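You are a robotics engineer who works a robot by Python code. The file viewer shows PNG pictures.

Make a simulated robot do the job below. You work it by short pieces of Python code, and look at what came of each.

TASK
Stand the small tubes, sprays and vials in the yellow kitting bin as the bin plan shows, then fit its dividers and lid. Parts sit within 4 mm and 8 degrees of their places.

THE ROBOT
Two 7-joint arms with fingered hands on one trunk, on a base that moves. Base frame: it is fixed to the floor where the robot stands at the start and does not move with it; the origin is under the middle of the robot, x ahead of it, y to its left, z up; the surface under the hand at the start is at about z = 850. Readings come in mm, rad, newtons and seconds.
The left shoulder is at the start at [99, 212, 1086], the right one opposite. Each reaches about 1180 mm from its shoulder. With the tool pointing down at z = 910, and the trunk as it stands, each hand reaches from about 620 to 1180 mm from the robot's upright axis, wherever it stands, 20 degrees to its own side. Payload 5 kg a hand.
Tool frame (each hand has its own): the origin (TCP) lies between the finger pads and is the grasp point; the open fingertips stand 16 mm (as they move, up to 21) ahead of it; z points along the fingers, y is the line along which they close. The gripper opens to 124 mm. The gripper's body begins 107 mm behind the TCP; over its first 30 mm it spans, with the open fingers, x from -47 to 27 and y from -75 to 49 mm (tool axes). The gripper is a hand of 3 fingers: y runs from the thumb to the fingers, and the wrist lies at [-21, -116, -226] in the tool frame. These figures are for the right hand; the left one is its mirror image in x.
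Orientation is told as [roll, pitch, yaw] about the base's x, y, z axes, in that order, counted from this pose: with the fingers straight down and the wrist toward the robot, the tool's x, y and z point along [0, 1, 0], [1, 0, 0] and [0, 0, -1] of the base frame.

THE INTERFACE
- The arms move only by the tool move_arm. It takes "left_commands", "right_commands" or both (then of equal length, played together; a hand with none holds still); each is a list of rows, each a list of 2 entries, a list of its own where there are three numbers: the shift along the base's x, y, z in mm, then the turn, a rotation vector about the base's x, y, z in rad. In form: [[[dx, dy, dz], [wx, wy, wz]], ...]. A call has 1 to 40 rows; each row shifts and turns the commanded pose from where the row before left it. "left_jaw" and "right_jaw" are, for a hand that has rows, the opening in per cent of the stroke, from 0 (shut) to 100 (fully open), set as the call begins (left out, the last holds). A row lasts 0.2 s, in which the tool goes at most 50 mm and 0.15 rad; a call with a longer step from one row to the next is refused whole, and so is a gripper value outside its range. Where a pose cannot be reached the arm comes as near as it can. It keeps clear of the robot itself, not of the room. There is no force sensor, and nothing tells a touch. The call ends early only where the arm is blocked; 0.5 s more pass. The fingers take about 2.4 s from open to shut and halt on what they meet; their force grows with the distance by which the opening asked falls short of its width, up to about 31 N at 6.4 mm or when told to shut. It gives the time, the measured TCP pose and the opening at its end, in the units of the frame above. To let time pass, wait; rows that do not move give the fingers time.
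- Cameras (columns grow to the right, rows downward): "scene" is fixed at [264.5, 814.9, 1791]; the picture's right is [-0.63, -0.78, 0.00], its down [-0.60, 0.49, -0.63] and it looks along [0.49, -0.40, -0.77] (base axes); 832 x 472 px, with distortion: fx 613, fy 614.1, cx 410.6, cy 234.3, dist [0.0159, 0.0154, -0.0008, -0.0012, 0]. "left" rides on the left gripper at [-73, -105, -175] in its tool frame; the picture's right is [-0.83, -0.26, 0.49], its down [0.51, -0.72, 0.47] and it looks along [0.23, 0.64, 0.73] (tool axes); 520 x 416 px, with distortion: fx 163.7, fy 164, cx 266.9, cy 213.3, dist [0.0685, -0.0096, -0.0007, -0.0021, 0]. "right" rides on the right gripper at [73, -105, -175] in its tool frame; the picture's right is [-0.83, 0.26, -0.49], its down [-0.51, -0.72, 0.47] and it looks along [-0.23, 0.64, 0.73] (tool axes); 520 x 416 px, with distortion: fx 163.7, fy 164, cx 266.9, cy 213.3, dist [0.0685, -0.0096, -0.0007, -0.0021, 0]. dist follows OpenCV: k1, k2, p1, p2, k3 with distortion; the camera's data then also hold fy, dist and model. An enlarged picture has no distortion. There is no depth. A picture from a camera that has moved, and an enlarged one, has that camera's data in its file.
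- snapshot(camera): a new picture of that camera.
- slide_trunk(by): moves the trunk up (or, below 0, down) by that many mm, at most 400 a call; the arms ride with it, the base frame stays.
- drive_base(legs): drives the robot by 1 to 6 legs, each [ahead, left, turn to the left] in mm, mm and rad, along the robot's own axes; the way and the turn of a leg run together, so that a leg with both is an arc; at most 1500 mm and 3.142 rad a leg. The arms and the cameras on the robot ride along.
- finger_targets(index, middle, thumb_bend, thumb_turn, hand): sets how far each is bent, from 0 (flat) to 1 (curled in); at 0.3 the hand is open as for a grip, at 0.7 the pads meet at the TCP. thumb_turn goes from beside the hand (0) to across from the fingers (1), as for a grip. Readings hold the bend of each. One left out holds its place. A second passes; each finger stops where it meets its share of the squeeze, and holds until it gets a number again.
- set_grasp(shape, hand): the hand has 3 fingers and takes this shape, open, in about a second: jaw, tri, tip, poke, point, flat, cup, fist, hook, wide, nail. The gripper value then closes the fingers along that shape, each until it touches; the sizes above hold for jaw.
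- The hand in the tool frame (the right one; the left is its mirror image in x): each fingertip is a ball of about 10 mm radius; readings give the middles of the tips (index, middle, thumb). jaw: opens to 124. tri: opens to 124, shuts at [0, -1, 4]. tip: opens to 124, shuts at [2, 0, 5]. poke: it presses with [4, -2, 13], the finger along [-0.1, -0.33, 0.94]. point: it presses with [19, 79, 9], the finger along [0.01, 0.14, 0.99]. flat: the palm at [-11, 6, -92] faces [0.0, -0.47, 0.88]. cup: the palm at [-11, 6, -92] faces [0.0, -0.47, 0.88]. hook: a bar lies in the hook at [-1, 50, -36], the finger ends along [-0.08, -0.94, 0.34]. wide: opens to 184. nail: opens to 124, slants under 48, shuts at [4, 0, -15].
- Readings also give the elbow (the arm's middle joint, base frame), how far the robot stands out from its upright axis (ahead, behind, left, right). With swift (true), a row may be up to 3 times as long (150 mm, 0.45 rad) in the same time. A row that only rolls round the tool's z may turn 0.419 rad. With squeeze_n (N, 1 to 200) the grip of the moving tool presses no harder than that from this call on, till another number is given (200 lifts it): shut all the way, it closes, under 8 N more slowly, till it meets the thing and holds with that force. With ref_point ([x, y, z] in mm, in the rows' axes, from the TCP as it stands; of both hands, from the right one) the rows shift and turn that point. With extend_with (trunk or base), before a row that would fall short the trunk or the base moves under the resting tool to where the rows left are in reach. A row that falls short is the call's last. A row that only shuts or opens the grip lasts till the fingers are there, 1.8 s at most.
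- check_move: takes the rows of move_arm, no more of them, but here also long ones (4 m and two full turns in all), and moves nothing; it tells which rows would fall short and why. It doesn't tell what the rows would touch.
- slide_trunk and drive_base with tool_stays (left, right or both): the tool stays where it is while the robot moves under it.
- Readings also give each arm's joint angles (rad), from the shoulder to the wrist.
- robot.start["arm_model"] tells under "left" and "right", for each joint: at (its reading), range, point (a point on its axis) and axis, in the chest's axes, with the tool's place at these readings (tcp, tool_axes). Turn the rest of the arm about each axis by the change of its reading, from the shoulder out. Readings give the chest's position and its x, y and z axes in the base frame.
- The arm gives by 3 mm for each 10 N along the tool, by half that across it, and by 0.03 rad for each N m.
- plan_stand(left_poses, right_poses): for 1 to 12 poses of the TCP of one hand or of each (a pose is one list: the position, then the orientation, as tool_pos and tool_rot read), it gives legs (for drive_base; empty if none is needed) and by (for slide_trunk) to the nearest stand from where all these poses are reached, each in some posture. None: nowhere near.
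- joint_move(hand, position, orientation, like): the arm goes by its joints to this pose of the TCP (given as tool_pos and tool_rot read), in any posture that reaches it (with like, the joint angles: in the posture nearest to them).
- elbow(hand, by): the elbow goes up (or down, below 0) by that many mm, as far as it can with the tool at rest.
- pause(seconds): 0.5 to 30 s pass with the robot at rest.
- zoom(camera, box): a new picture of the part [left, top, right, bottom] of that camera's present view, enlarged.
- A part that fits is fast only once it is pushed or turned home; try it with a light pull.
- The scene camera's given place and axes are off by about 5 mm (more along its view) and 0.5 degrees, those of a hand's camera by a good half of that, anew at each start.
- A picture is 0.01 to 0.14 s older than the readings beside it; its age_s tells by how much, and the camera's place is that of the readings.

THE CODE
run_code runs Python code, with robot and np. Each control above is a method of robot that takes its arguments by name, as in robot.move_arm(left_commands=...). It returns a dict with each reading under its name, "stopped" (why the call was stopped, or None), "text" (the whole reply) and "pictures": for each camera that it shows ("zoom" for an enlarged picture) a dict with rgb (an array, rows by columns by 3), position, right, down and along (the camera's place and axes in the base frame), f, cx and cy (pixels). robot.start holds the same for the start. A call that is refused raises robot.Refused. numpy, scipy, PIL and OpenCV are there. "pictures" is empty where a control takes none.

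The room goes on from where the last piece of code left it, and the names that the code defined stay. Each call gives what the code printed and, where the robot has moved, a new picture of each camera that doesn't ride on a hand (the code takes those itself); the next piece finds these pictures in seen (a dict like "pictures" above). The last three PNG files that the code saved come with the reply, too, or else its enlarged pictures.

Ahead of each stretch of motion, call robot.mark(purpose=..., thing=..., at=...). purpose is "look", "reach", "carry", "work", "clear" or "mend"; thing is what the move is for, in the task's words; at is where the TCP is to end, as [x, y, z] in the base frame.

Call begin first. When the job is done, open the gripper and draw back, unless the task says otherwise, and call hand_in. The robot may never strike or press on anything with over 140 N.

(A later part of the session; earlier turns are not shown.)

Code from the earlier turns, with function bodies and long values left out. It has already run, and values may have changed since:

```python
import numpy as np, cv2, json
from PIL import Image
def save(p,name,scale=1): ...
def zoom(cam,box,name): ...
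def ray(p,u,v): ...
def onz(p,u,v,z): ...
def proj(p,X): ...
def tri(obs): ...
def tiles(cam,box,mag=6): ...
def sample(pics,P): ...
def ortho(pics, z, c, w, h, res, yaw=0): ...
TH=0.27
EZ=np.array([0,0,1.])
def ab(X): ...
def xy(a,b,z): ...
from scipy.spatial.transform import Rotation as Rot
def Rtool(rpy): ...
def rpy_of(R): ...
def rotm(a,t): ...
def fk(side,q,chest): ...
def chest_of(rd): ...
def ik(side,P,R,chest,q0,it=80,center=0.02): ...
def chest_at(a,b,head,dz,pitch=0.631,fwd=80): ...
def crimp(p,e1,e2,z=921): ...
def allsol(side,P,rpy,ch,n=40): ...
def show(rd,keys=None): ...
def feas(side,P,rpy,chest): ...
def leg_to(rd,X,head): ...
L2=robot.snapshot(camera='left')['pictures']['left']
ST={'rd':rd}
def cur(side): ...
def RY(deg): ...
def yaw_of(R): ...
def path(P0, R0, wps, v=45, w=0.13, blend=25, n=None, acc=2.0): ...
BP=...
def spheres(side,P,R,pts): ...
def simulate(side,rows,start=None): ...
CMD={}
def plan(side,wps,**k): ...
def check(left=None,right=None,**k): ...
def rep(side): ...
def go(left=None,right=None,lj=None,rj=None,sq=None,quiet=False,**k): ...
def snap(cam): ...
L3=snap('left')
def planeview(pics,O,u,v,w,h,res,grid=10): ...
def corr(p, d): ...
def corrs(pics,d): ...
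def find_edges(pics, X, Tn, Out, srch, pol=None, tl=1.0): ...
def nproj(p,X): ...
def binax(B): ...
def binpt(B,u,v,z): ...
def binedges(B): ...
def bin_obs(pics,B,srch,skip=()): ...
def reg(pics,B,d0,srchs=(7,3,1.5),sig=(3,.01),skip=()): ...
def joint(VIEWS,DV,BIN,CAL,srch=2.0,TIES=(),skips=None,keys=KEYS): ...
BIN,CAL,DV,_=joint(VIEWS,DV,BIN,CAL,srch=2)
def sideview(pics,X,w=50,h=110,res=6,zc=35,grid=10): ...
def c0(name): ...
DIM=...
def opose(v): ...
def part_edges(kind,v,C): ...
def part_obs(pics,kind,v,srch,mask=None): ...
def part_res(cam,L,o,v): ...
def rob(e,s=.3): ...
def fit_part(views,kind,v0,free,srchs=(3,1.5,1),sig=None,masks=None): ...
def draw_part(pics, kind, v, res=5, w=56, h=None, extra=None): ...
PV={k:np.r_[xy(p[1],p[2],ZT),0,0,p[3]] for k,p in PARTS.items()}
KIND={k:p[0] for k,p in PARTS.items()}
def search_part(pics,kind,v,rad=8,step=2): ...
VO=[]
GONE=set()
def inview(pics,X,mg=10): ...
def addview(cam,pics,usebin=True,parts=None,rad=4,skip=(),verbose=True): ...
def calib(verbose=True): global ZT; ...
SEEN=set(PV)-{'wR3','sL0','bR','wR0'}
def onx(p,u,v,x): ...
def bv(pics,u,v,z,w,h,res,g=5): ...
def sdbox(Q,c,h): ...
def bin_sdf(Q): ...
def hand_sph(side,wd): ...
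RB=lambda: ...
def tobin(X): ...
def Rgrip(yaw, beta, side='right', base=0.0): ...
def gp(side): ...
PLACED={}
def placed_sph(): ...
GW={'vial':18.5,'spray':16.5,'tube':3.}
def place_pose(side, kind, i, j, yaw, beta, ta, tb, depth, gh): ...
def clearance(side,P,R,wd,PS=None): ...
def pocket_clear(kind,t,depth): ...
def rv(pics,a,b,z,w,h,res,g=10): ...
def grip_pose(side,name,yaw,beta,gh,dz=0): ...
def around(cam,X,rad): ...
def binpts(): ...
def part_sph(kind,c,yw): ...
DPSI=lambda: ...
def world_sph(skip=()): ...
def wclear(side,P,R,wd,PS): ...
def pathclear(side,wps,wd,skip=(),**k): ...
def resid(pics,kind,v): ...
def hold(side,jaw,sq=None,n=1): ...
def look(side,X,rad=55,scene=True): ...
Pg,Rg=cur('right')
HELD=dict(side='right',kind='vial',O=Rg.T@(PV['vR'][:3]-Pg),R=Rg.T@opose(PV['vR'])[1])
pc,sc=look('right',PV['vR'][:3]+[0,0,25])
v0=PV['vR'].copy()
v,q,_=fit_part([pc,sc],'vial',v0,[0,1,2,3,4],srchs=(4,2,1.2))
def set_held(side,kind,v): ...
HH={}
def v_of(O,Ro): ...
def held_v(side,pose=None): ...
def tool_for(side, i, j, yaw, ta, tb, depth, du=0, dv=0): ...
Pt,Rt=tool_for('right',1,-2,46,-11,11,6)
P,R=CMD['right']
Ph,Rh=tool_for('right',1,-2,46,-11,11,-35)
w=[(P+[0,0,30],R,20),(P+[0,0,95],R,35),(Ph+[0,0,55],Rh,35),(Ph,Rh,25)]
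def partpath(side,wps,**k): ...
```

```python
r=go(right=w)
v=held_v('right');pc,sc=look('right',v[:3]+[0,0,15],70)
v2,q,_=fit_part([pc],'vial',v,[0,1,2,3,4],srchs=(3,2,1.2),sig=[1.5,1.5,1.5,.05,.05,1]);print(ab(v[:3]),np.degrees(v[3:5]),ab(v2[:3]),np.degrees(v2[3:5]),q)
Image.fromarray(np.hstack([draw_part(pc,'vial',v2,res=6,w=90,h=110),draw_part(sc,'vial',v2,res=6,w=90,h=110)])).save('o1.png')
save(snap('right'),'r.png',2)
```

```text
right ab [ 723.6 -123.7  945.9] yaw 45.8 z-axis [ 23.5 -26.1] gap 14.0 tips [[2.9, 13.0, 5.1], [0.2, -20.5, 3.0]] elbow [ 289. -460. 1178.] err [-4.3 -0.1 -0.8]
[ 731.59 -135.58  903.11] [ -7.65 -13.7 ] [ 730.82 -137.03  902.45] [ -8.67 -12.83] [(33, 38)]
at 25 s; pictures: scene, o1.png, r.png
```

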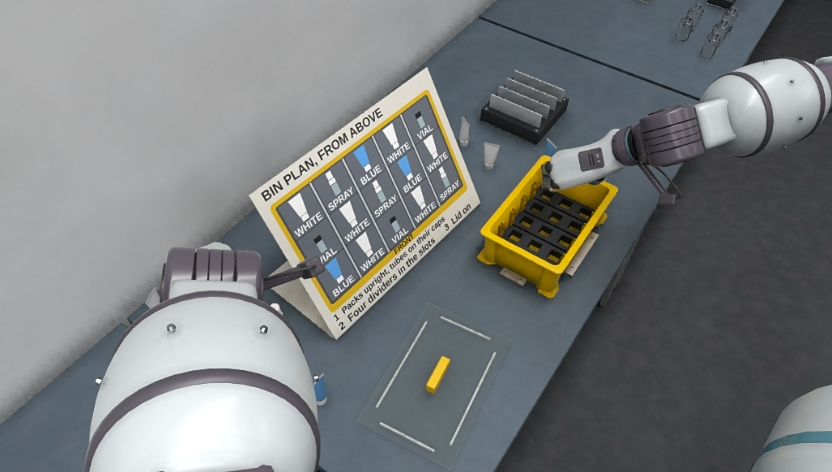

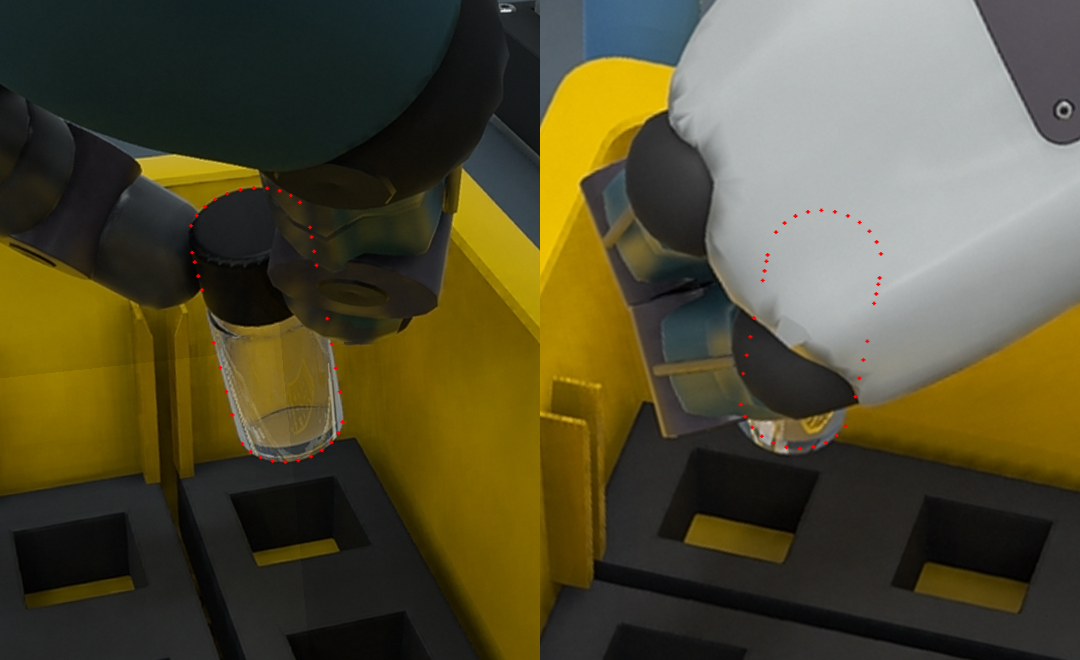

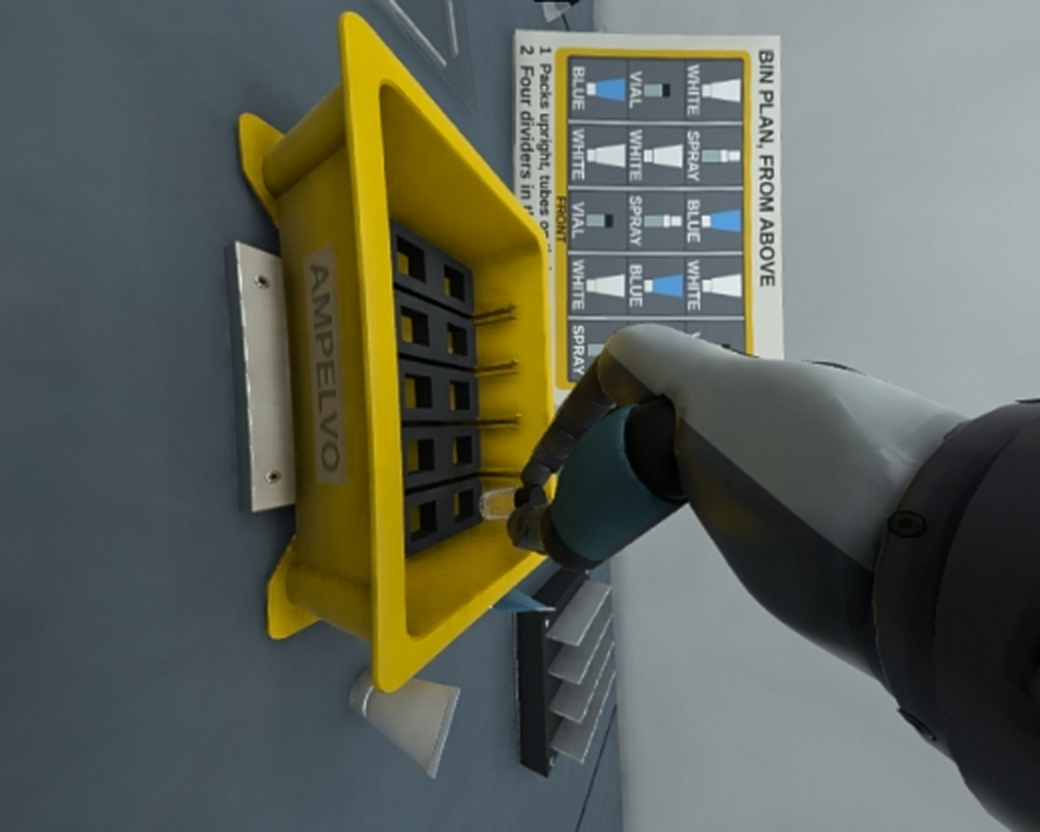

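```python
def occl_mask(side,C,wd):
    P,R=cur(side);S=hand_sph(side,wd)[:-1];Q=P+S[:,:3]@R.T;r=S[:,3]
    PS=world_sph([HH.get(side,{}).get('name')])
    def m(X,L=None,tag=None):
        D=X-C;n=np.linalg.norm(D,axis=1);D=D/n[:,None];t=(Q-C)@D.T
        d=np.sqrt(np.maximum(((Q-C)**2).sum(1)[:,None]-t*t,0))
        hid=((d<r[:,None]+.5)&(t<n[None]-3)&(t>60)).any(0)
        Xb=tobin(X);Cb=tobin(C)[0];s=(BIN['zr']-Xb[:,2])/(Cb[2]-Xb[:,2]);W=Xb+(Cb-Xb)*s[:,None]
        inb=(np.abs(Xb[:,0])<69)&(np.abs(Xb[:,1])<113)&(Xb[:,2]<BIN['zr'])
        hid|=inb&((np.abs(W[:,0])>68.5)|(np.abs(W[:,1])>112.5))
        return ~hid
    return m
def measure_held(side,usebin=True,sig=(1.5,1.5,1.5,.05,.05,5),srchs=(2.5,1.5,1),name='o1.png',usescene=True,skip=()):
    v=held_v(side);kind=HH[side]['kind'];wd=GW[kind];X=v[:3]+[0,0,25]
    raw=around(side,np.vstack([X,binpt(BIN,np.array([-55,55,-55,55.]),np.array([-100,-100,100,100.]),np.full(4,869.))]) if usebin else X,35 if usebin else 60)
    d=CAL[side].copy()
    if usebin:
        d2,o,e=reg(raw,BIN,d,srchs=(3,1.5,1),sig=(1,.003),skip=list(PLACED)+list(skip));c0_,c1_=corr(raw[0],d),corr(raw[0],d2)
        F0=np.stack([c0_['right'],c0_['down'],c0_['along']],1);F1=np.stack([c1_['right'],c1_['down'],c1_['along']],1);dR=F1@F0.T
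        mv=lambda Y:c1_['position']+dR@(Y-c0_['position'])
        P,R=cur(side);print('reg',len(o),round(e,2),'tool shift',ab(mv(P)-P).round(1))
        if len(o)>25 and e<.15:d=d2;pose=(mv(P),dR@R)
        else:pose=(P,R)
    else: pose=cur(side)
    v=held_v(side,pose);pc=corrs(raw,d);sc=corrs(around('scene',X,55),CAL['scene'])
    vs=[pc,sc] if usescene else [pc];ms=[occl_mask(side,p[0]['position'],wd) for p in vs]
    v2,q,_=fit_part(vs,kind,v,[0,1,2,3,4]+([5] if kind=='tube' else []),srchs=srchs,sig=list(sig),masks=ms)
    O,Ro=opose(v2);print('moved',ab(v2[:3]-v[:3]).round(1),np.degrees(v2[3:5]-v[3:5]).round(1),round(v2[5]-v[5],1),q,'| base',tobin(O)[0].round(1),'tilt',np.degrees(RB().T@Ro[:,2])[:2].round(1))
    HH[side].update(O=pose[1].T@(O-pose[0]),R=pose[1].T@Ro);HH[side]['pose']=pose
    Image.fromarray(np.hstack([draw_part(p,kind,v2,res=6,w=90,h=110) for p in(pc,sc)])).save(name)
    return v2,raw
ST['rd']=ST['rd']
print({k:robot.check_move(right_commands=[[[0,0,0],[0,0,0]]]).get(k) for k in('text',)})
v2,raw=measure_held('right');print(HH['right']['O'],ab(raw[0]['position']),ab(cur('right')[0]+cur('right')[1]@np.array([73,-105,-175])))
```

```text
{'text': 'every row is in reach\nright fingertips at the last pose, as now bent (base frame): [[740.0, 85.0, 940.0], [704.0, 90.0, 1010.0], [725.0, 54.0, 945.0]]'}
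reg 94 0.03 tool shift [-0.7  0.3 -0.4]
moved [ 1.1 -2.  -2.3] [-1.3  2.5] 0.0 [(31, 32), (10, 10)] | base [ 31.2 -82.9 900.4] tilt [-8.2 11.5]
[14.83 -1.34 45.66] [ 537.09  -80.48 1043.7 ] [ 535.81  -80.56 1045.12]
at 25 s; pictures: scene, o1.png
```

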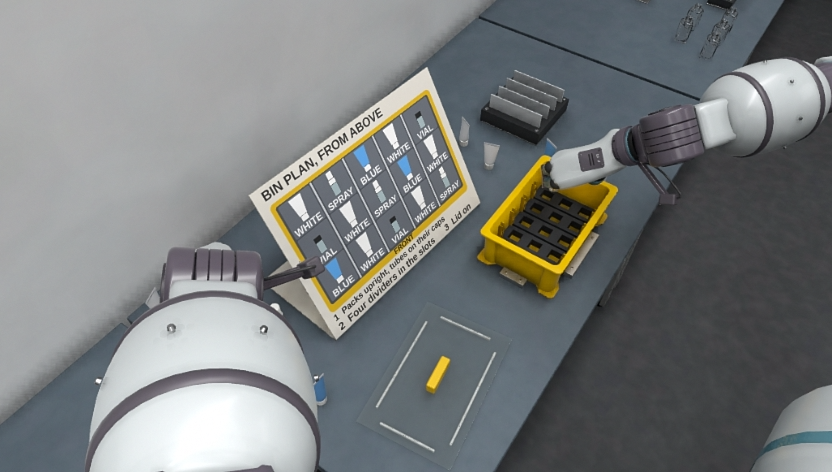

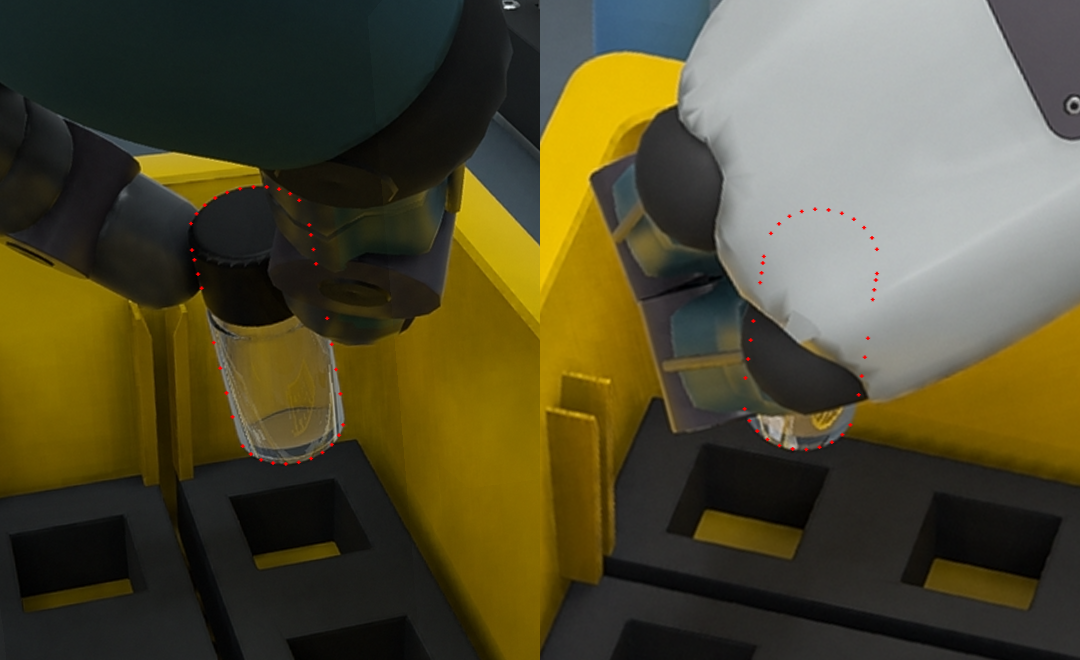

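```python
def overlay(side,p,name,wd=None,scale=2):
    P,R=cur(side);im=cv2.resize(np.ascontiguousarray(p['rgb']),None,fx=scale,fy=scale,interpolation=cv2.INTER_CUBIC)
    im=(255*(im/255.)**.7).astype(np.uint8)
    for t,rr in zip(ST['rd'][side+'_fingertips'],(9.5,9.5,11)):
        X=P+R@np.array(t);u=(proj(p,X)[0]+.5)*scale-.5;r_=scale*p['f']*rr/((X-p['position'])@p['along']);cv2.circle(im,(int(u[0]),int(u[1])),int(r_),(255,0,0),1)
    Image.fromarray(im).save(name)
zb=corr(robot.zoom(camera='right',box=[225,210,312,280])['pictures']['zoom'],CAL['right']);overlay('right',zb,'o1.png')
PS=world_sph()
for t in(9,11,12.5):
    for dep in(6,9):
        print(t,dep,max((round(float(wclear('right',*tool_for('right',1,-2,yaw,-t-e,t-e,dep),21,PS)),1),yaw,e) for yaw in range(36,60,2) for e in(-2,-1,0,1,2)))
```

```text
9 6 (4.0, 54, -2)
9 9 (3.8, 54, -2)
11 6 (5.4, 56, -2)
11 9 (5.1, 56, -2)
12.5 6 (7.0, 56, -2)
12.5 9 (6.6, 56, -2)
at 25 s; pictures: o1.png
```

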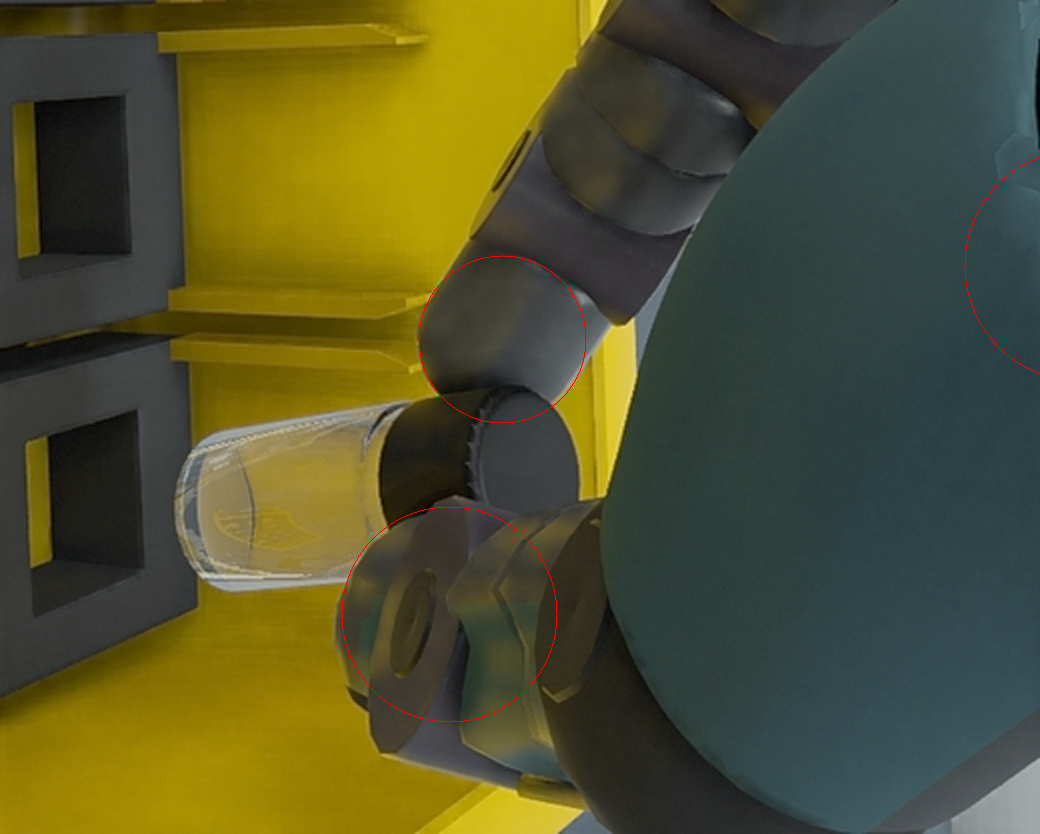

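```python
def rel(side,P,R,pose=None):
    # command that takes the measured pose to P,R
    Pm,Rm=pose or HH[side]['pose'];Pc,Rc=CMD[side];return Pc+(P-Pm),R@Rm.T@Rc
def resync(side,pose=None):
    Pm,Rm=pose or cur(side);U,_,Vt=np.linalg.svd(Rm);CMD[side]=(np.array(Pm,float),U@Vt)
resync('right',HH['right']['pose'])
Pt,Rt=tool_for('right',1,-2,54,-7.5,11,-6)
w=[(Pt,Rt,14)];print(pathclear('right',w,19),partpath('right',w));check(right=w)
r=go(right=w)
v2,raw=measure_held('right',sig=(1,1,1,.03,.03,5))
```

```text
[15.5, 10.7, 6.5] [19.7, 10.5, 4.2]
right 3 board 128 wall 462 elbowz 1180 marg 0.18 elbow [ 283. -462. 1182.] q [ 1.28  1.26 -1.21  2.28  0.6  -0.89 -0.03] | ['every row is in reach']
right ab [ 734.8 -129.2  921. ] yaw 53.7 z-axis [ 25.2 -23.1] gap 14.0 tips [[2.9, 13.0, 5.1], [0.2, -20.5, 3.0]] elbow [ 285. -462. 1183.] err [ 1.9 -1.1  0.8]
reg 74 0.02 tool shift [-0.1  0.   0.1]
moved [-0.1 -0.3  0.8] [-0.3  0.1] 0.0 [(29, 30), (7, 7)] | base [ 43.1 -88.2 876.6] tilt [-7.6 11.2]
at 26 s; pictures: scene, o1.png
```

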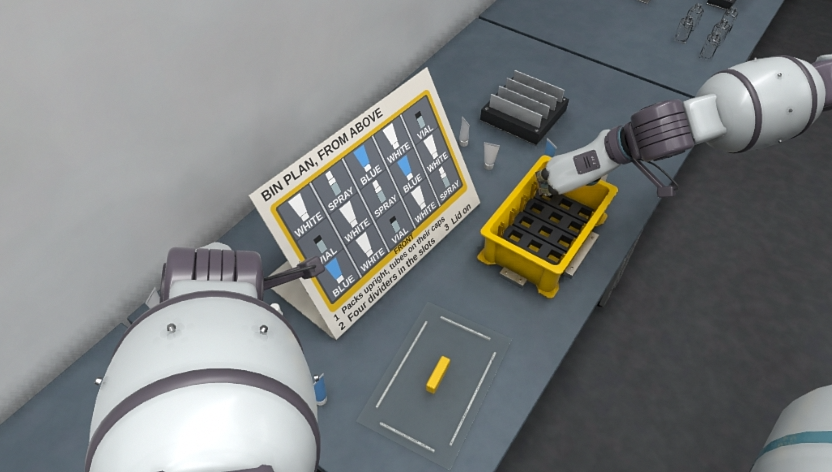

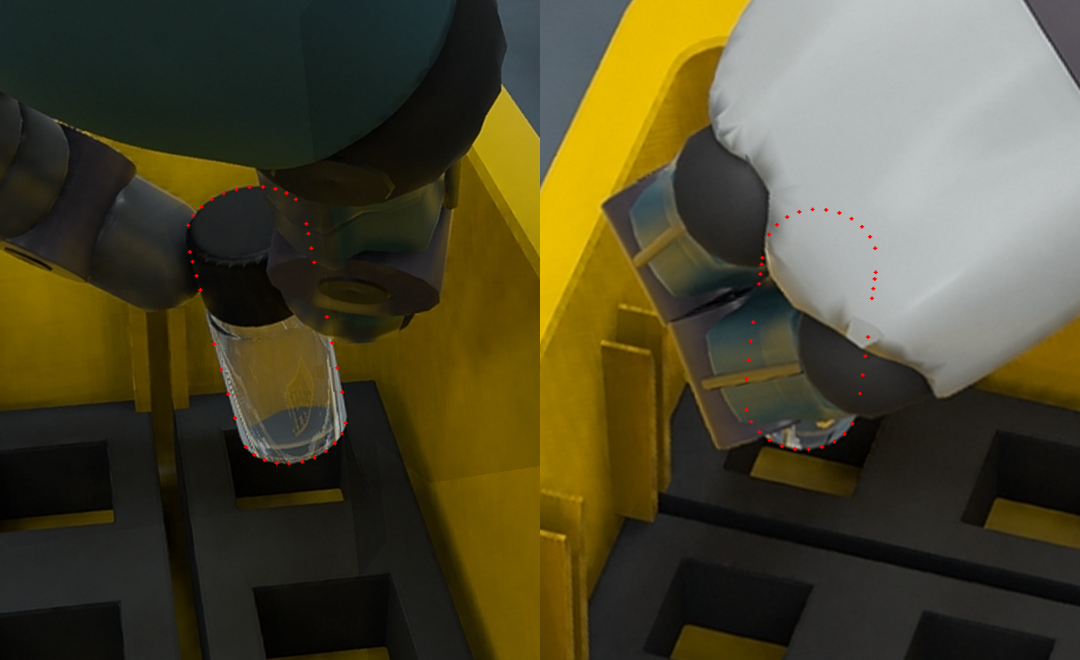

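```python
resync('right',HH['right']['pose'])
w=[(*tool_for('right',1,-2,54,-7.5,11,-3.5),5),(*tool_for('right',1,-2,54,-7.5,11,9),5)];print(pathclear('right',w,19))
r=go(right=w)
v2,raw=measure_held('right',sig=(.7,.7,.7,.03,.03,5))
```

```text
[5.0, 5.2, 5.3, 4.7, 4.5]
right ab [ 735.7 -130.6  903.9] yaw 54.3 z-axis [ 25.  -22.8] gap 14.0 tips [[2.9, 13.0, 5.1], [0.2, -20.5, 3.0]] elbow [ 286. -464. 1178.] err [ 1.4 -0.5 -0.6]
reg 40 0.02 tool shift [ 0.2  0.1 -0.5]
moved [-0.6  0.6 -0.3] [-0.3  1.2] 0.0 [(20, 22), (3, 5)] | base [ 43.4 -88.8 858.5] tilt [-5.9 11. ]
at 27 s; pictures: scene, o1.png
```

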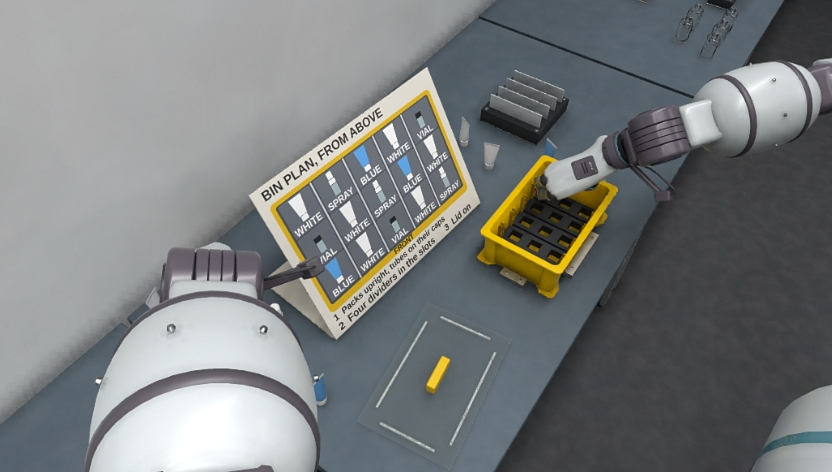

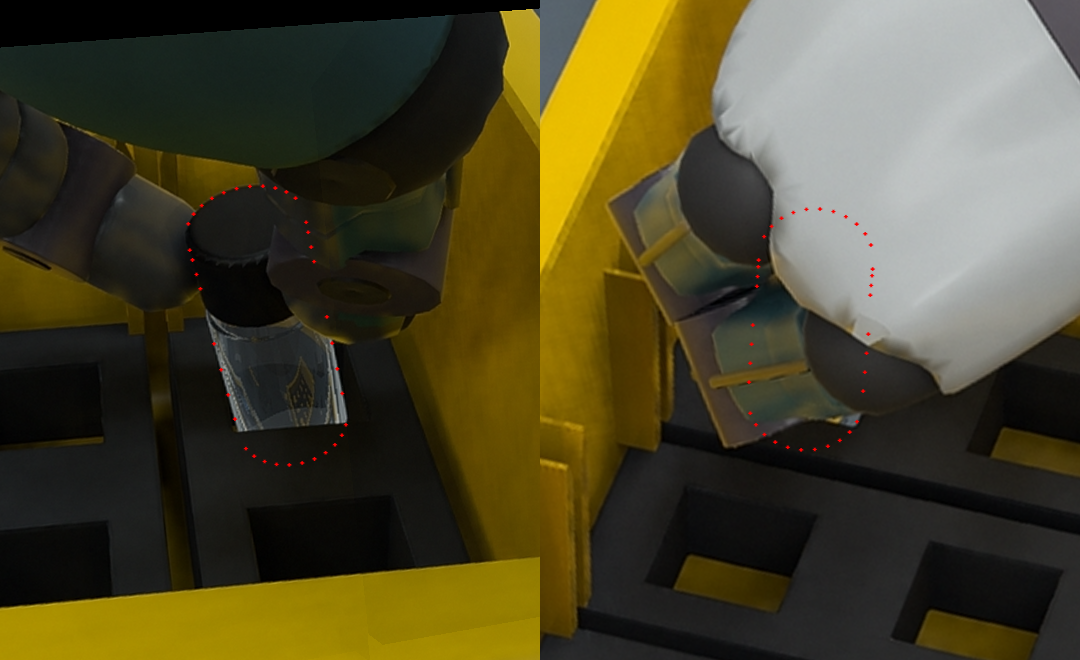

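```python
robot.mark(purpose='clear',thing='vial',at=[float(x) for x in CMD['right'][0]+[-20,10,80]])
r=hold('right',19.5)
zoom('right',[200,200,320,296],'zb')
```

```text
right ab [ 735.7 -130.7  904. ] yaw 54.3 z-axis [ 25.  -22.8] gap 23.4 tips [[1.8, 21.5, 6.0], [0.5, -24.4, 2.9]] elbow [ 286. -464. 1178.] err [ 1.4 -0.6 -0.5]
zb (417, 520, 3) {'f': 717.0, 'cx': 288.8, 'cy': 59.4}
at 28 s; pictures: scene, zb.png
```

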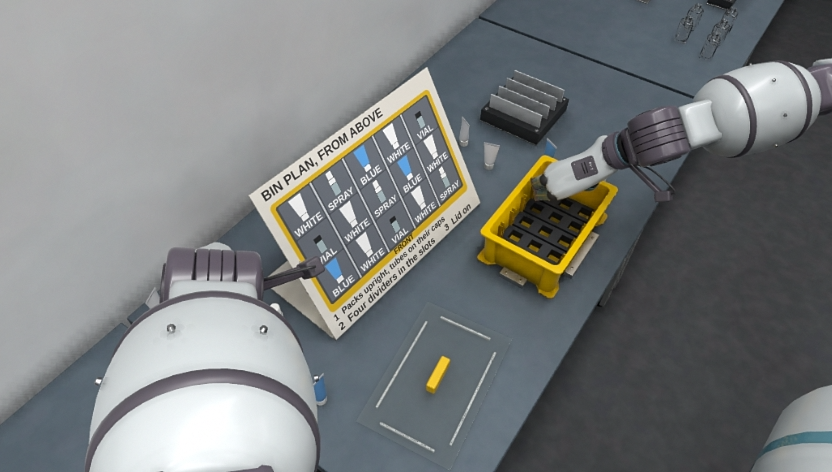

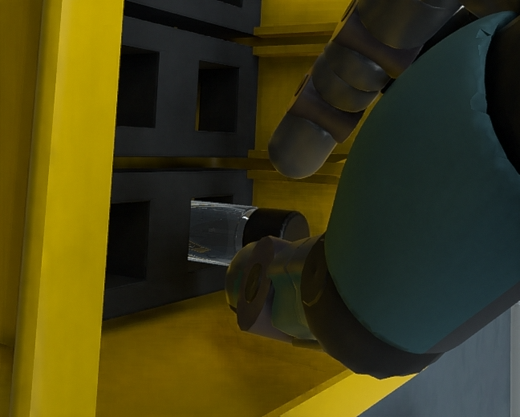

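```python
PLACED[(1,-2)]=('vial',0);HH.pop('right')
GH={'vial':42.,'spray':65.,'tube':58.5}
def hover_pose(side,name,yaw,beta=0): 
    k=KIND[name];return grip_pose(side,name,yaw,beta,GH[k],DIM[k]['H']-GH[k]+24)
P,R=CMD['right'];Ph,Rh=hover_pose('right','bR',PV['bR'][5])
wr=[(P-25*R[:,2],R,15),(P-60*R[:,2]+[0,0,15],R,30),(xy(760,-190,995),Rgrip(60,10,base=TH),40),(Ph+[0,0,20],Rh,30),(Ph,Rh,20)]
Pl,Rl=hover_pose('left','vL1',-50)
wl=[(Pl+[0,0,60],Rl),(Pl,Rl,25)]
print(pathclear('right',wr,24,skip=['vR']),pathclear('left',wl,36));check(left=wl,right=wr)
print([(y,round(float(wclear('left',*grip_pose('left','vL1',y,0,42),36,world_sph(['vL1']))),1)) for y in(-20,-35,-50,-65,-80)])
```

```text
[2.7, 7.5, 16.6, 25.4, 33.4, 33.8, 37.6, 40.8, 36.0, 33.1, 28.7, 21.4] [160.8, 141.6, 115.4, 91.4, 71.6, 50.8, 29.9, 20.4]
left 8 board 68 wall 171 elbowz 1335 marg 0.22 elbow [ 560.  755. 1335.] q [-0.93  2.2   0.91  1.46  2.2  -0.56 -0.65] | ['every row is in reach']
right 12 board 124 wall 368 elbowz 1178 marg 0.16 elbow [ 331. -450. 1187.] q [ 1.42  1.18 -1.09  1.62  1.87 -1.13 -0.94] | ['every row is in reach']
[(-20, 19.3), (-35, 23.8), (-50, 27.6), (-65, 29.2), (-80, 23.9)]
at 28 s; pictures: scene
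```

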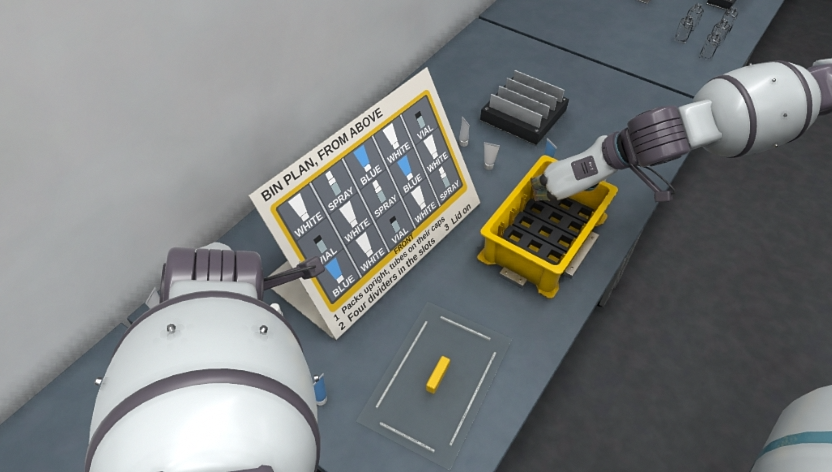

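```python
def chk(side,wps,start=None):
    P,R=start or CMD[side];rows=[]
    for wp in wps:
        rows.append([list(map(float,wp[0]-P)),list(map(float,Rot.from_matrix(wp[1]@R.T).as_rotvec()))]);P,R=wp[0],wp[1]
    return robot.check_move(**{side+'_commands':rows})['text']
print(chk('left',[(Pl,Rl),(xy(800,400,1000),RY(-60)),(xy(658,-55,910),RY(-90))]))
print(chk('left',[(Pl,Rl),(xy(1162,356,940),RY(-50))]))
rows=path(*CMD['left'],[(Pl,Rl),(xy(800,400,1000),RY(-60)),(xy(658,-55,910),RY(-90))]);print(simulate('left',rows))
ch=chest_of(ST['rd']);q0=np.array(ST['rd']['left_joint angles'])
for tgt in [(Pl+[0,0,110],Rgrip(-40,0,base=TH)),(xy(860,510,1090),RY(-30))]:
  for like in([1.9,0.9,-1.6,1.5,1.6,-0.7,0],[1.6,0.8,-1.2,1.5,1.6,-0.9,0]):
    q1,err,marg,pts=ik('left',*tgt,ch,like,center=0);print(q1,err,ab(pts[3]))
    for t in np.linspace(0,1,6):
        P_,R_,pts,_=fk('left',q0*(1-t)+q1*t,ch);print('   ',ab(P_).round(),ab(pts[3]).round(),round(min(np.linalg.norm(BP-c,axis=1).min()-rr for c,rr in spheres('left',P_,R_,pts))))
```

```text
left hand would fall short: row 3 (row 3: joint 1, 2 at its end (1 is at the shoulder); short by 127.0 mm and 0.14 rad; another posture of the arm reaches the last pose; with extend_with the robot looks for a place from which the rows are in reach)
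left fingertips at the last pose, as now bent (base frame): [[656.0, 95.0, 906.0], [661.0, 130.0, 968.0], [642.0, 150.0, 907.0]]
left hand would fall short: row 2 (row 2: joint 1, 2 at its end (1 is at the shoulder); short by 43.0 mm and 0.0 rad; another posture of the arm reaches the last pose; with extend_with the robot looks for a place from which the rows are in reach)
left fingertips at the last pose, as now bent (base frame): [[1048.0, 636.0, 936.0], [1030.0, 666.0, 998.0], [1002.0, 669.0, 937.0]]
board 43 wall 182 elbowz 1283 marg 0.00 elbow [ 663.  607. 1283.] q [-1.15  2.57  1.3   1.94  1.3  -0.67  0.22]
[ 1.97  1.07 -1.61  1.57  1.65 -0.88 -0.13] 5.872235093100608e-13 [ 520.21  793.49 1281.91]
    [ 903.  507. 1092.] [ 455.  786. 1485.] 147
    [ 875.  706. 1117.] [ 337.  853. 1448.] 351
    [ 845.  776. 1061.] [ 287.  888. 1351.] 416
    [869. 719. 994.] [ 323.  885. 1257.] 345
    [926. 595. 982.] [ 419.  851. 1225.] 213
    [ 981.  485. 1036.] [ 520.  793. 1282.] 79
[ 1.69  1.05 -1.22  1.57  1.51 -1.03 -0.13] 6.411203475160552e-14 [ 519.16  789.02 1221.67]
    [ 903.  507. 1092.] [ 455.  786. 1485.] 147
    [ 882.  695. 1121.] [ 346.  852. 1444.] 337
    [ 853.  773. 1077.] [ 295.  887. 1350.] 414
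    [ 870.  736. 1013.] [ 322.  885. 1251.] 364
    [924. 620. 992.] [ 410.  850. 1198.] 238
    [ 981.  485. 1036.] [ 519.  789. 1222.] 79
[ 2.09  1.32 -1.65  1.96  1.46 -0.97  0.25] 2.6335023761799246e-13 [ 418.21  854.87 1300.97]
    [ 903.  507. 1092.] [ 455.  786. 1485.] 147
    [ 860.  673. 1130.] [ 336.  844. 1471.] 326
    [ 816.  732. 1104.] [ 269.  881. 1396.] 394
    [ 813.  691. 1062.] [ 276.  893. 1312.] 348
    [ 838.  595. 1055.] [ 341.  882. 1271.] 251
    [ 860.  510. 1090.] [ 418.  855. 1301.] 168
[ 1.72  1.31 -1.21  1.96  1.41 -1.07  0.24] 2.674409532423009e-13 [ 421.22  852.99 1257.87]
    [ 903.  507. 1092.] [ 455.  786. 1485.] 147
    [ 866.  654. 1128.] [ 350.  842. 1467.] 304
    [ 826.  715. 1111.] [ 287.  879. 1398.] 375
    [ 817.  691. 1076.] [ 286.  892. 1316.] 350
    [ 837.  609. 1064.] [ 339.  882. 1259.] 263
    [ 860.  510. 1090.] [ 421.  853. 1258.] 168
at 28 s; pictures: scene
```

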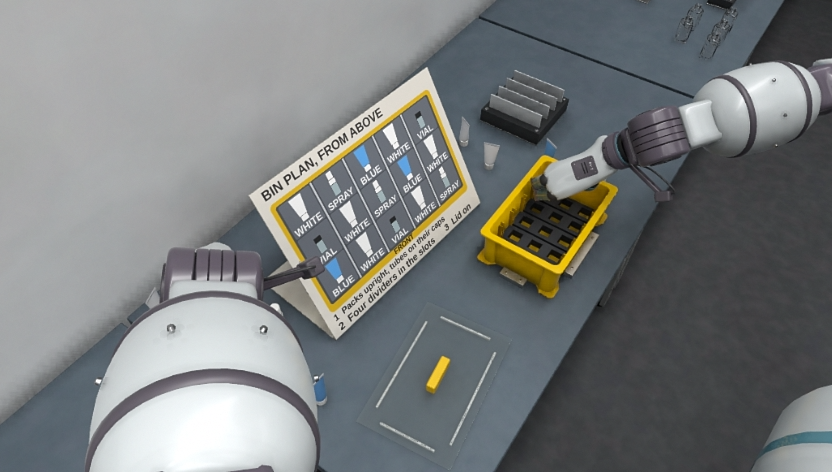

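```python
print('board2 BR',ab(onz(L2,562/2,495/2,850)),ab(onz(L3,353/2,767/2,850)))
X,e=tri([(L2,653/2,452/2),(L3,488/2,650/2)]);print('post',ab(X),e)
X,e=tri([(L2,718/2,530/2),(L3,546/2,775/2)]);print('post',ab(X),e)
X,e=tri([(L2,606/2,473/2),(L3,415/2,712/2)]);print('guide',ab(X),e)
```

```text
board2 BR [987.26 945.43 850.  ] [987.35 945.52 850.  ]
post [953.52 715.41 853.14] [2.6, 2.6]
post [798.58 716.62 828.9 ] [35.9, 35.9]
guide [965.48 826.33 865.52] [1.8, 1.8]
at 28 s; pictures: none, as the robot has not moved
```

```python
robot.mark(purpose='clear',thing='vial',at=[float(x) for x in Ph])
r=go(right=wr)
robot.mark(purpose='reach',thing='vial',at=[float(x) for x in grip_pose('left','vL1',-50,0,42)[0]])
Pj,Rj=Pl+[0,0,140],Rgrip(-45,0,base=TH)
r=robot.joint_move(hand='left',position=[float(x) for x in Pj],orientation=[float(x) for x in rpy_of(Rj)],like=[1.97,1.07,-1.61,1.57,1.65,-0.88,-0.13]);ST['rd']=r
CMD['left']=(Pj,Rj);rep('left');show(r,['stopped','left_joint','time'])
sc=corrs(around('scene',binpt(BIN,42,-88,875),50),CAL['scene'])
def check_placed(i,j,sc,yw=None):
    kind,y0=PLACED[(i,j)];v=np.r_[binpt(BIN,i*42,j*44,BIN['z0']),0,0,y0+DPSI()]
    m=lambda X,L,tag:L[:,2]>20
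    v2,q,_=fit_part([sc],kind,v,[0,1]+([5] if kind=='tube' else []),srchs=(2.5,1.5,1),masks=[m])
    print((i,j),kind,'offset',(tobin(v2[:3])[0]-[i*42,j*44,BIN['z0']]).round(1),round(v2[5]-DPSI()),q);return draw_part(sc,kind,v2,res=5,w=70,h=100)
Image.fromarray(check_placed(1,-2,sc)).save('o1.png');save(snap('left'),'l.png',2)
```

```text
right ab [ 792.9 -236.3  946.8] yaw 64.2 z-axis [0.  0.1] gap 23.3 tips [[1.8, 21.5, 6.0], [-0.4, -22.7, 2.6]] elbow [ 332. -450. 1194.] err [1.6 1.1 1.8]
left ab [ 980.   485.3 1065.7] yaw -45.0 z-axis [ 0.1 -0.1] gap 34.9 tips [[-1.8, 28.1, 4.8], [-0.3, -28.9, 4.0]] elbow [ 521.  789. 1275.] err [-0.5  0.2  0.2]
stopped None
time_s 39.9
left_joint angles [1.932, 1.066, -1.497, 1.543, 1.707, -0.974, -0.26]
(1, -2) vial offset [ 0.9 -1.7  0. ] 0 [(21, 21)]
at 40 s; pictures: scene, o1.png, l.png
```

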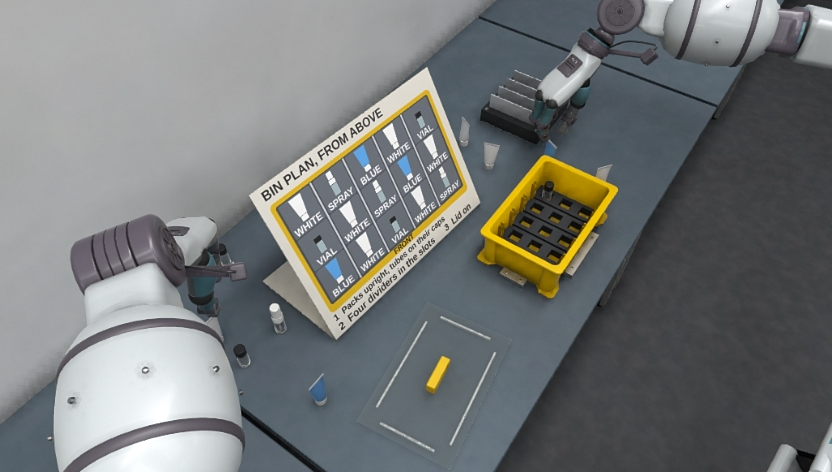

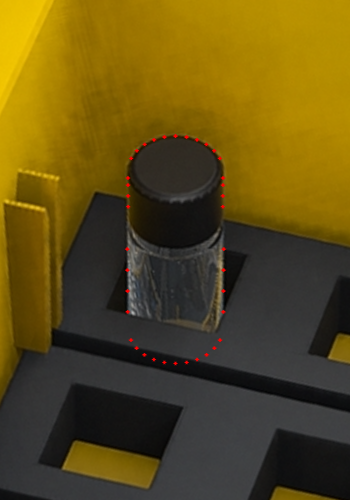

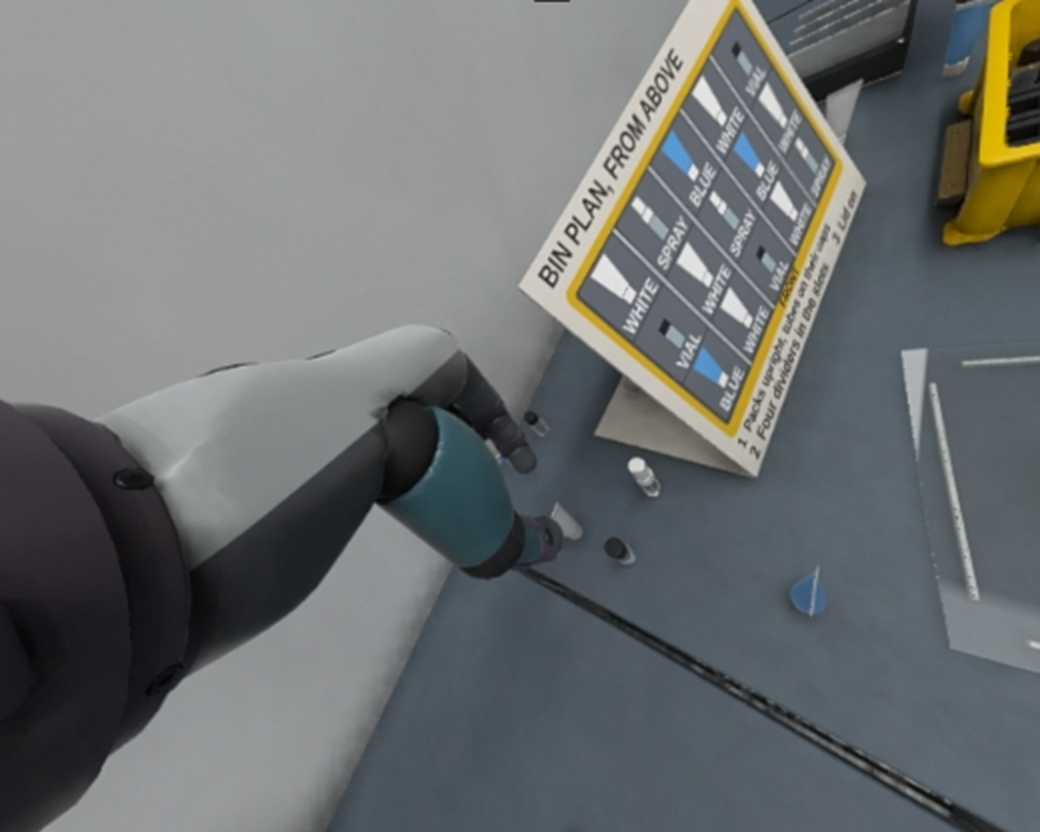

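```python
for V in VO:
    for k,(L,o) in V['parts'].items():
        if KIND[k]=='vial': L[L[:,2]>44.5,2]+=1.0
PV['vRold2']=PV['vR'].copy();KIND['vRold2']='vial';GONE.add('vRold2');SEEN.add('vRold2')
T=tiles('left',[255,195,425,320]);addview('left',T,False)
r=go(left=[(Pl,Rl,35)])
T=tiles('left',[240,150,470,330]);addview('left',T,False);calib()
pc=corrs(T,CAL['left']);v,q,_=fit_part([pc],'vial',PV['vL1'],[0,1]);print(ab(v[:3]),ab(PV['vL1'][:3]),q)
Image.fromarray(draw_part(pc,'vial',v,res=6,w=100,h=100)).save('o1.png');save(snap('left'),'l.png',2)
```

```text
left bin None vL1[-1.7  1.2] vL2[-2.1  1.3] sL1[-1.2  1.1] bL1[-1.3  1.1] wL1[-1.1  1. ]
left ab [980.5 484.1 926.9] yaw -50.0 z-axis [-0.   0.4] gap 34.9 tips [[-1.8, 28.1, 4.8], [-0.3, -28.9, 4.0]] elbow [ 534.  782. 1222.] err [-0.1 -0.9  1.4]
left bin None vL1[-2.5 -0.8] sL1[-2.  -0.8] bL1[-1.8 -1. ]
{'a': 699.8, 'b': -54.4, 'psi': 0.2797, 'zf': 868.6, 'z0': 852.3, 'zr': 932.0, 'w': 11.4, 'ia': 69.4, 'ib': 113.5, 'oa': 82.1, 'ob': 126.1} zt 849.4 sd a,b,zt [0.44 0.39 1.45]
scene [ 1.42  3.72 -3.67] [ 0.1  -1.81 -7.01] sd [1.03 1.12 1.17]
right [ 1.26  1.09 -0.19] [-1.84 -2.4   4.13] sd [0.88 0.56 1.19]
left [0.64 1.75 0.13] [-0.59  3.53  0.19] sd [0.83 0.91 1.23]
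view rms 0.29 0.93
[978.15 484.18 849.43] [979.43 485.   849.43] [(31, 35)]
at 41 s; pictures: scene, o1.png, l.png
```

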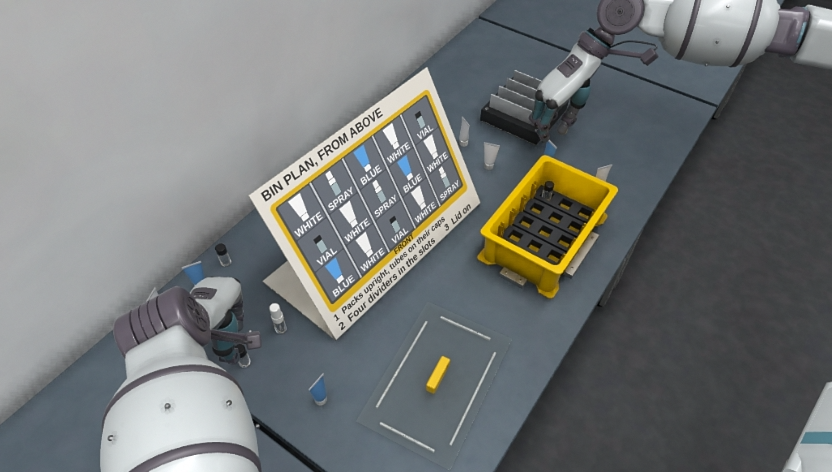

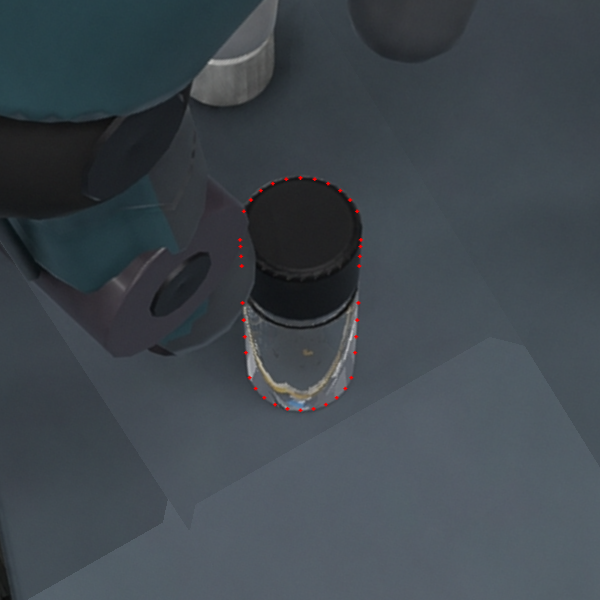

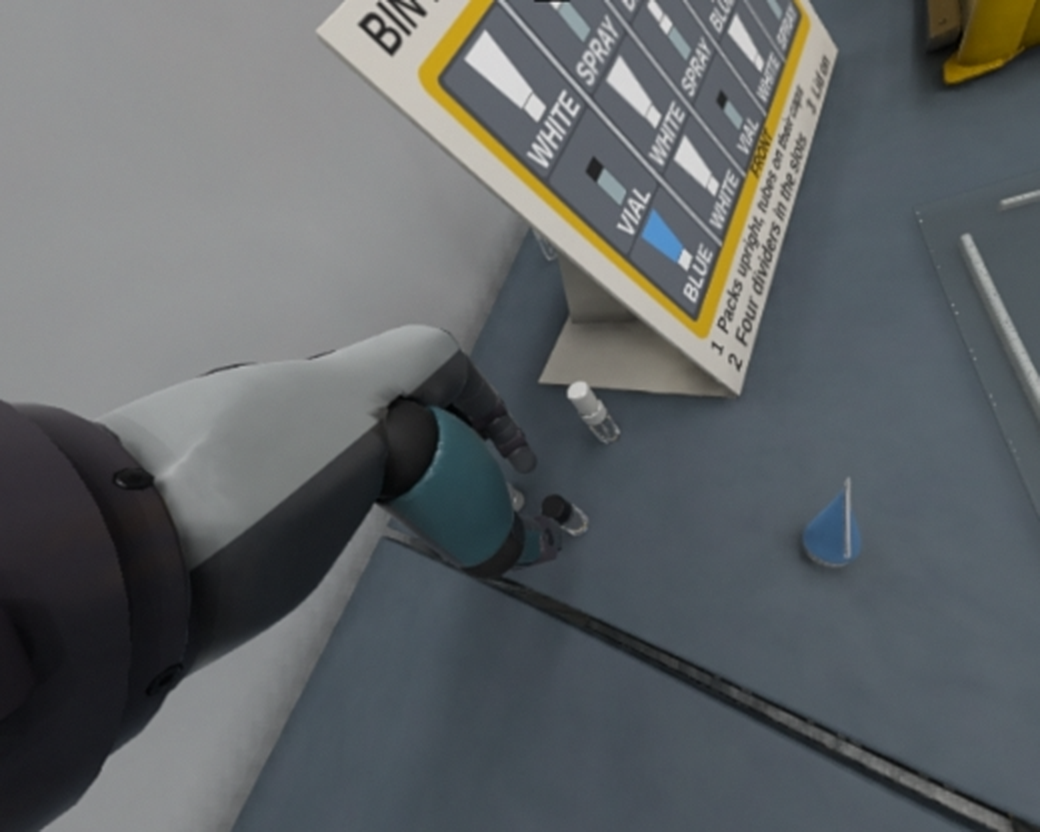

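```python
zb=corr(zoom('left',[240,90,327,160],'zb'),CAL['left'])
print(ab(onz(corr(snap('left'),CAL['left']),550/2,256/2,850)))
```

```text
zb (417, 520, 3) {'f': 990.6, 'cx': 160.7, 'cy': 726.7}
[1138.7   127.73  850.  ]
at 41 s; pictures: zb.png
```

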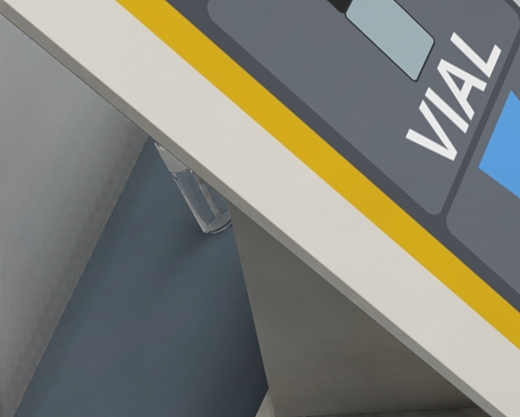

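```python
GP=np.array([1.3,-1.2,4.3])
def moved_pose(side,raw,d):
    c0_,c1_=corr(raw,CAL[side]),corr(raw,d)
    F0=np.stack([c0_['right'],c0_['down'],c0_['along']],1);F1=np.stack([c1_['right'],c1_['down'],c1_['along']],1);dR=F1@F0.T
    P,R=cur(side);return c1_['position']+dR@(P-c0_['position']),dR@R
pose=moved_pose('left',VO[-1]['p'],CAL['left']+VO[-1]['n']);print(ab(pose[0]-cur('left')[0]))
def blend(side,pose,g=.7):
    Pc,Rc=CMD[side];CMD[side]=(Pc+g*(pose[0]-Pc),Rot.from_rotvec(g*Rot.from_matrix(pose[1]@Rc.T).as_rotvec()).as_matrix()@Rc)
blend('left',pose)
def grab(side,name,yaw,beta=0,sq=8,gh=None,v=16,lookafter=True):
    kind=KIND[name];P,R=grip_pose(side,name,yaw,beta,gh or GH[kind]);go(**{side:[(P,R,v)]})
    hold(side,0,sq);GONE.add(name)
    v0=PV[name].copy();Pm,Rm=cur(side)
    HELD['name']=name;set_held(side,kind,v0)
    if lookafter: measure_held(side,False,sig=(2,2,1.2,.06,.06,8),srchs=(4,2.5,1.5,1))
grab('left','vL1',-50);print(HH['left']['O'],HH['left']['R'][:,2])
```

```text
[0.92 0.83 0.31]
left ab [981.  486.  895.3] yaw -50.0 z-axis [ 0.  -0.4] gap 34.9 tips [[-1.8, 28.1, 4.8], [-0.3, -28.9, 4.0]] elbow [ 531.  776. 1210.] err [-0.2  1.1 -0.4]
left ab [980.9 486.2 895.5] yaw -50.0 z-axis [-0.1 -0.3] gap 14.8 tips [[-3.2, 15.0, 5.4], [-0.1, -20.0, 2.7]] elbow [ 531.  776. 1210.] err [-0.3  1.3 -0.2]
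moved [-0.5  0.5 -0.7] [-0.4  0.2] 0.0 [(27, 27), (12, 15)] | base [284.4 537.1 848.8] tilt [0.3 0.3]
[-1.76 -0.84 46.74] [ 0.  0. -1.]
at 44 s; pictures: scene, o1.png
```

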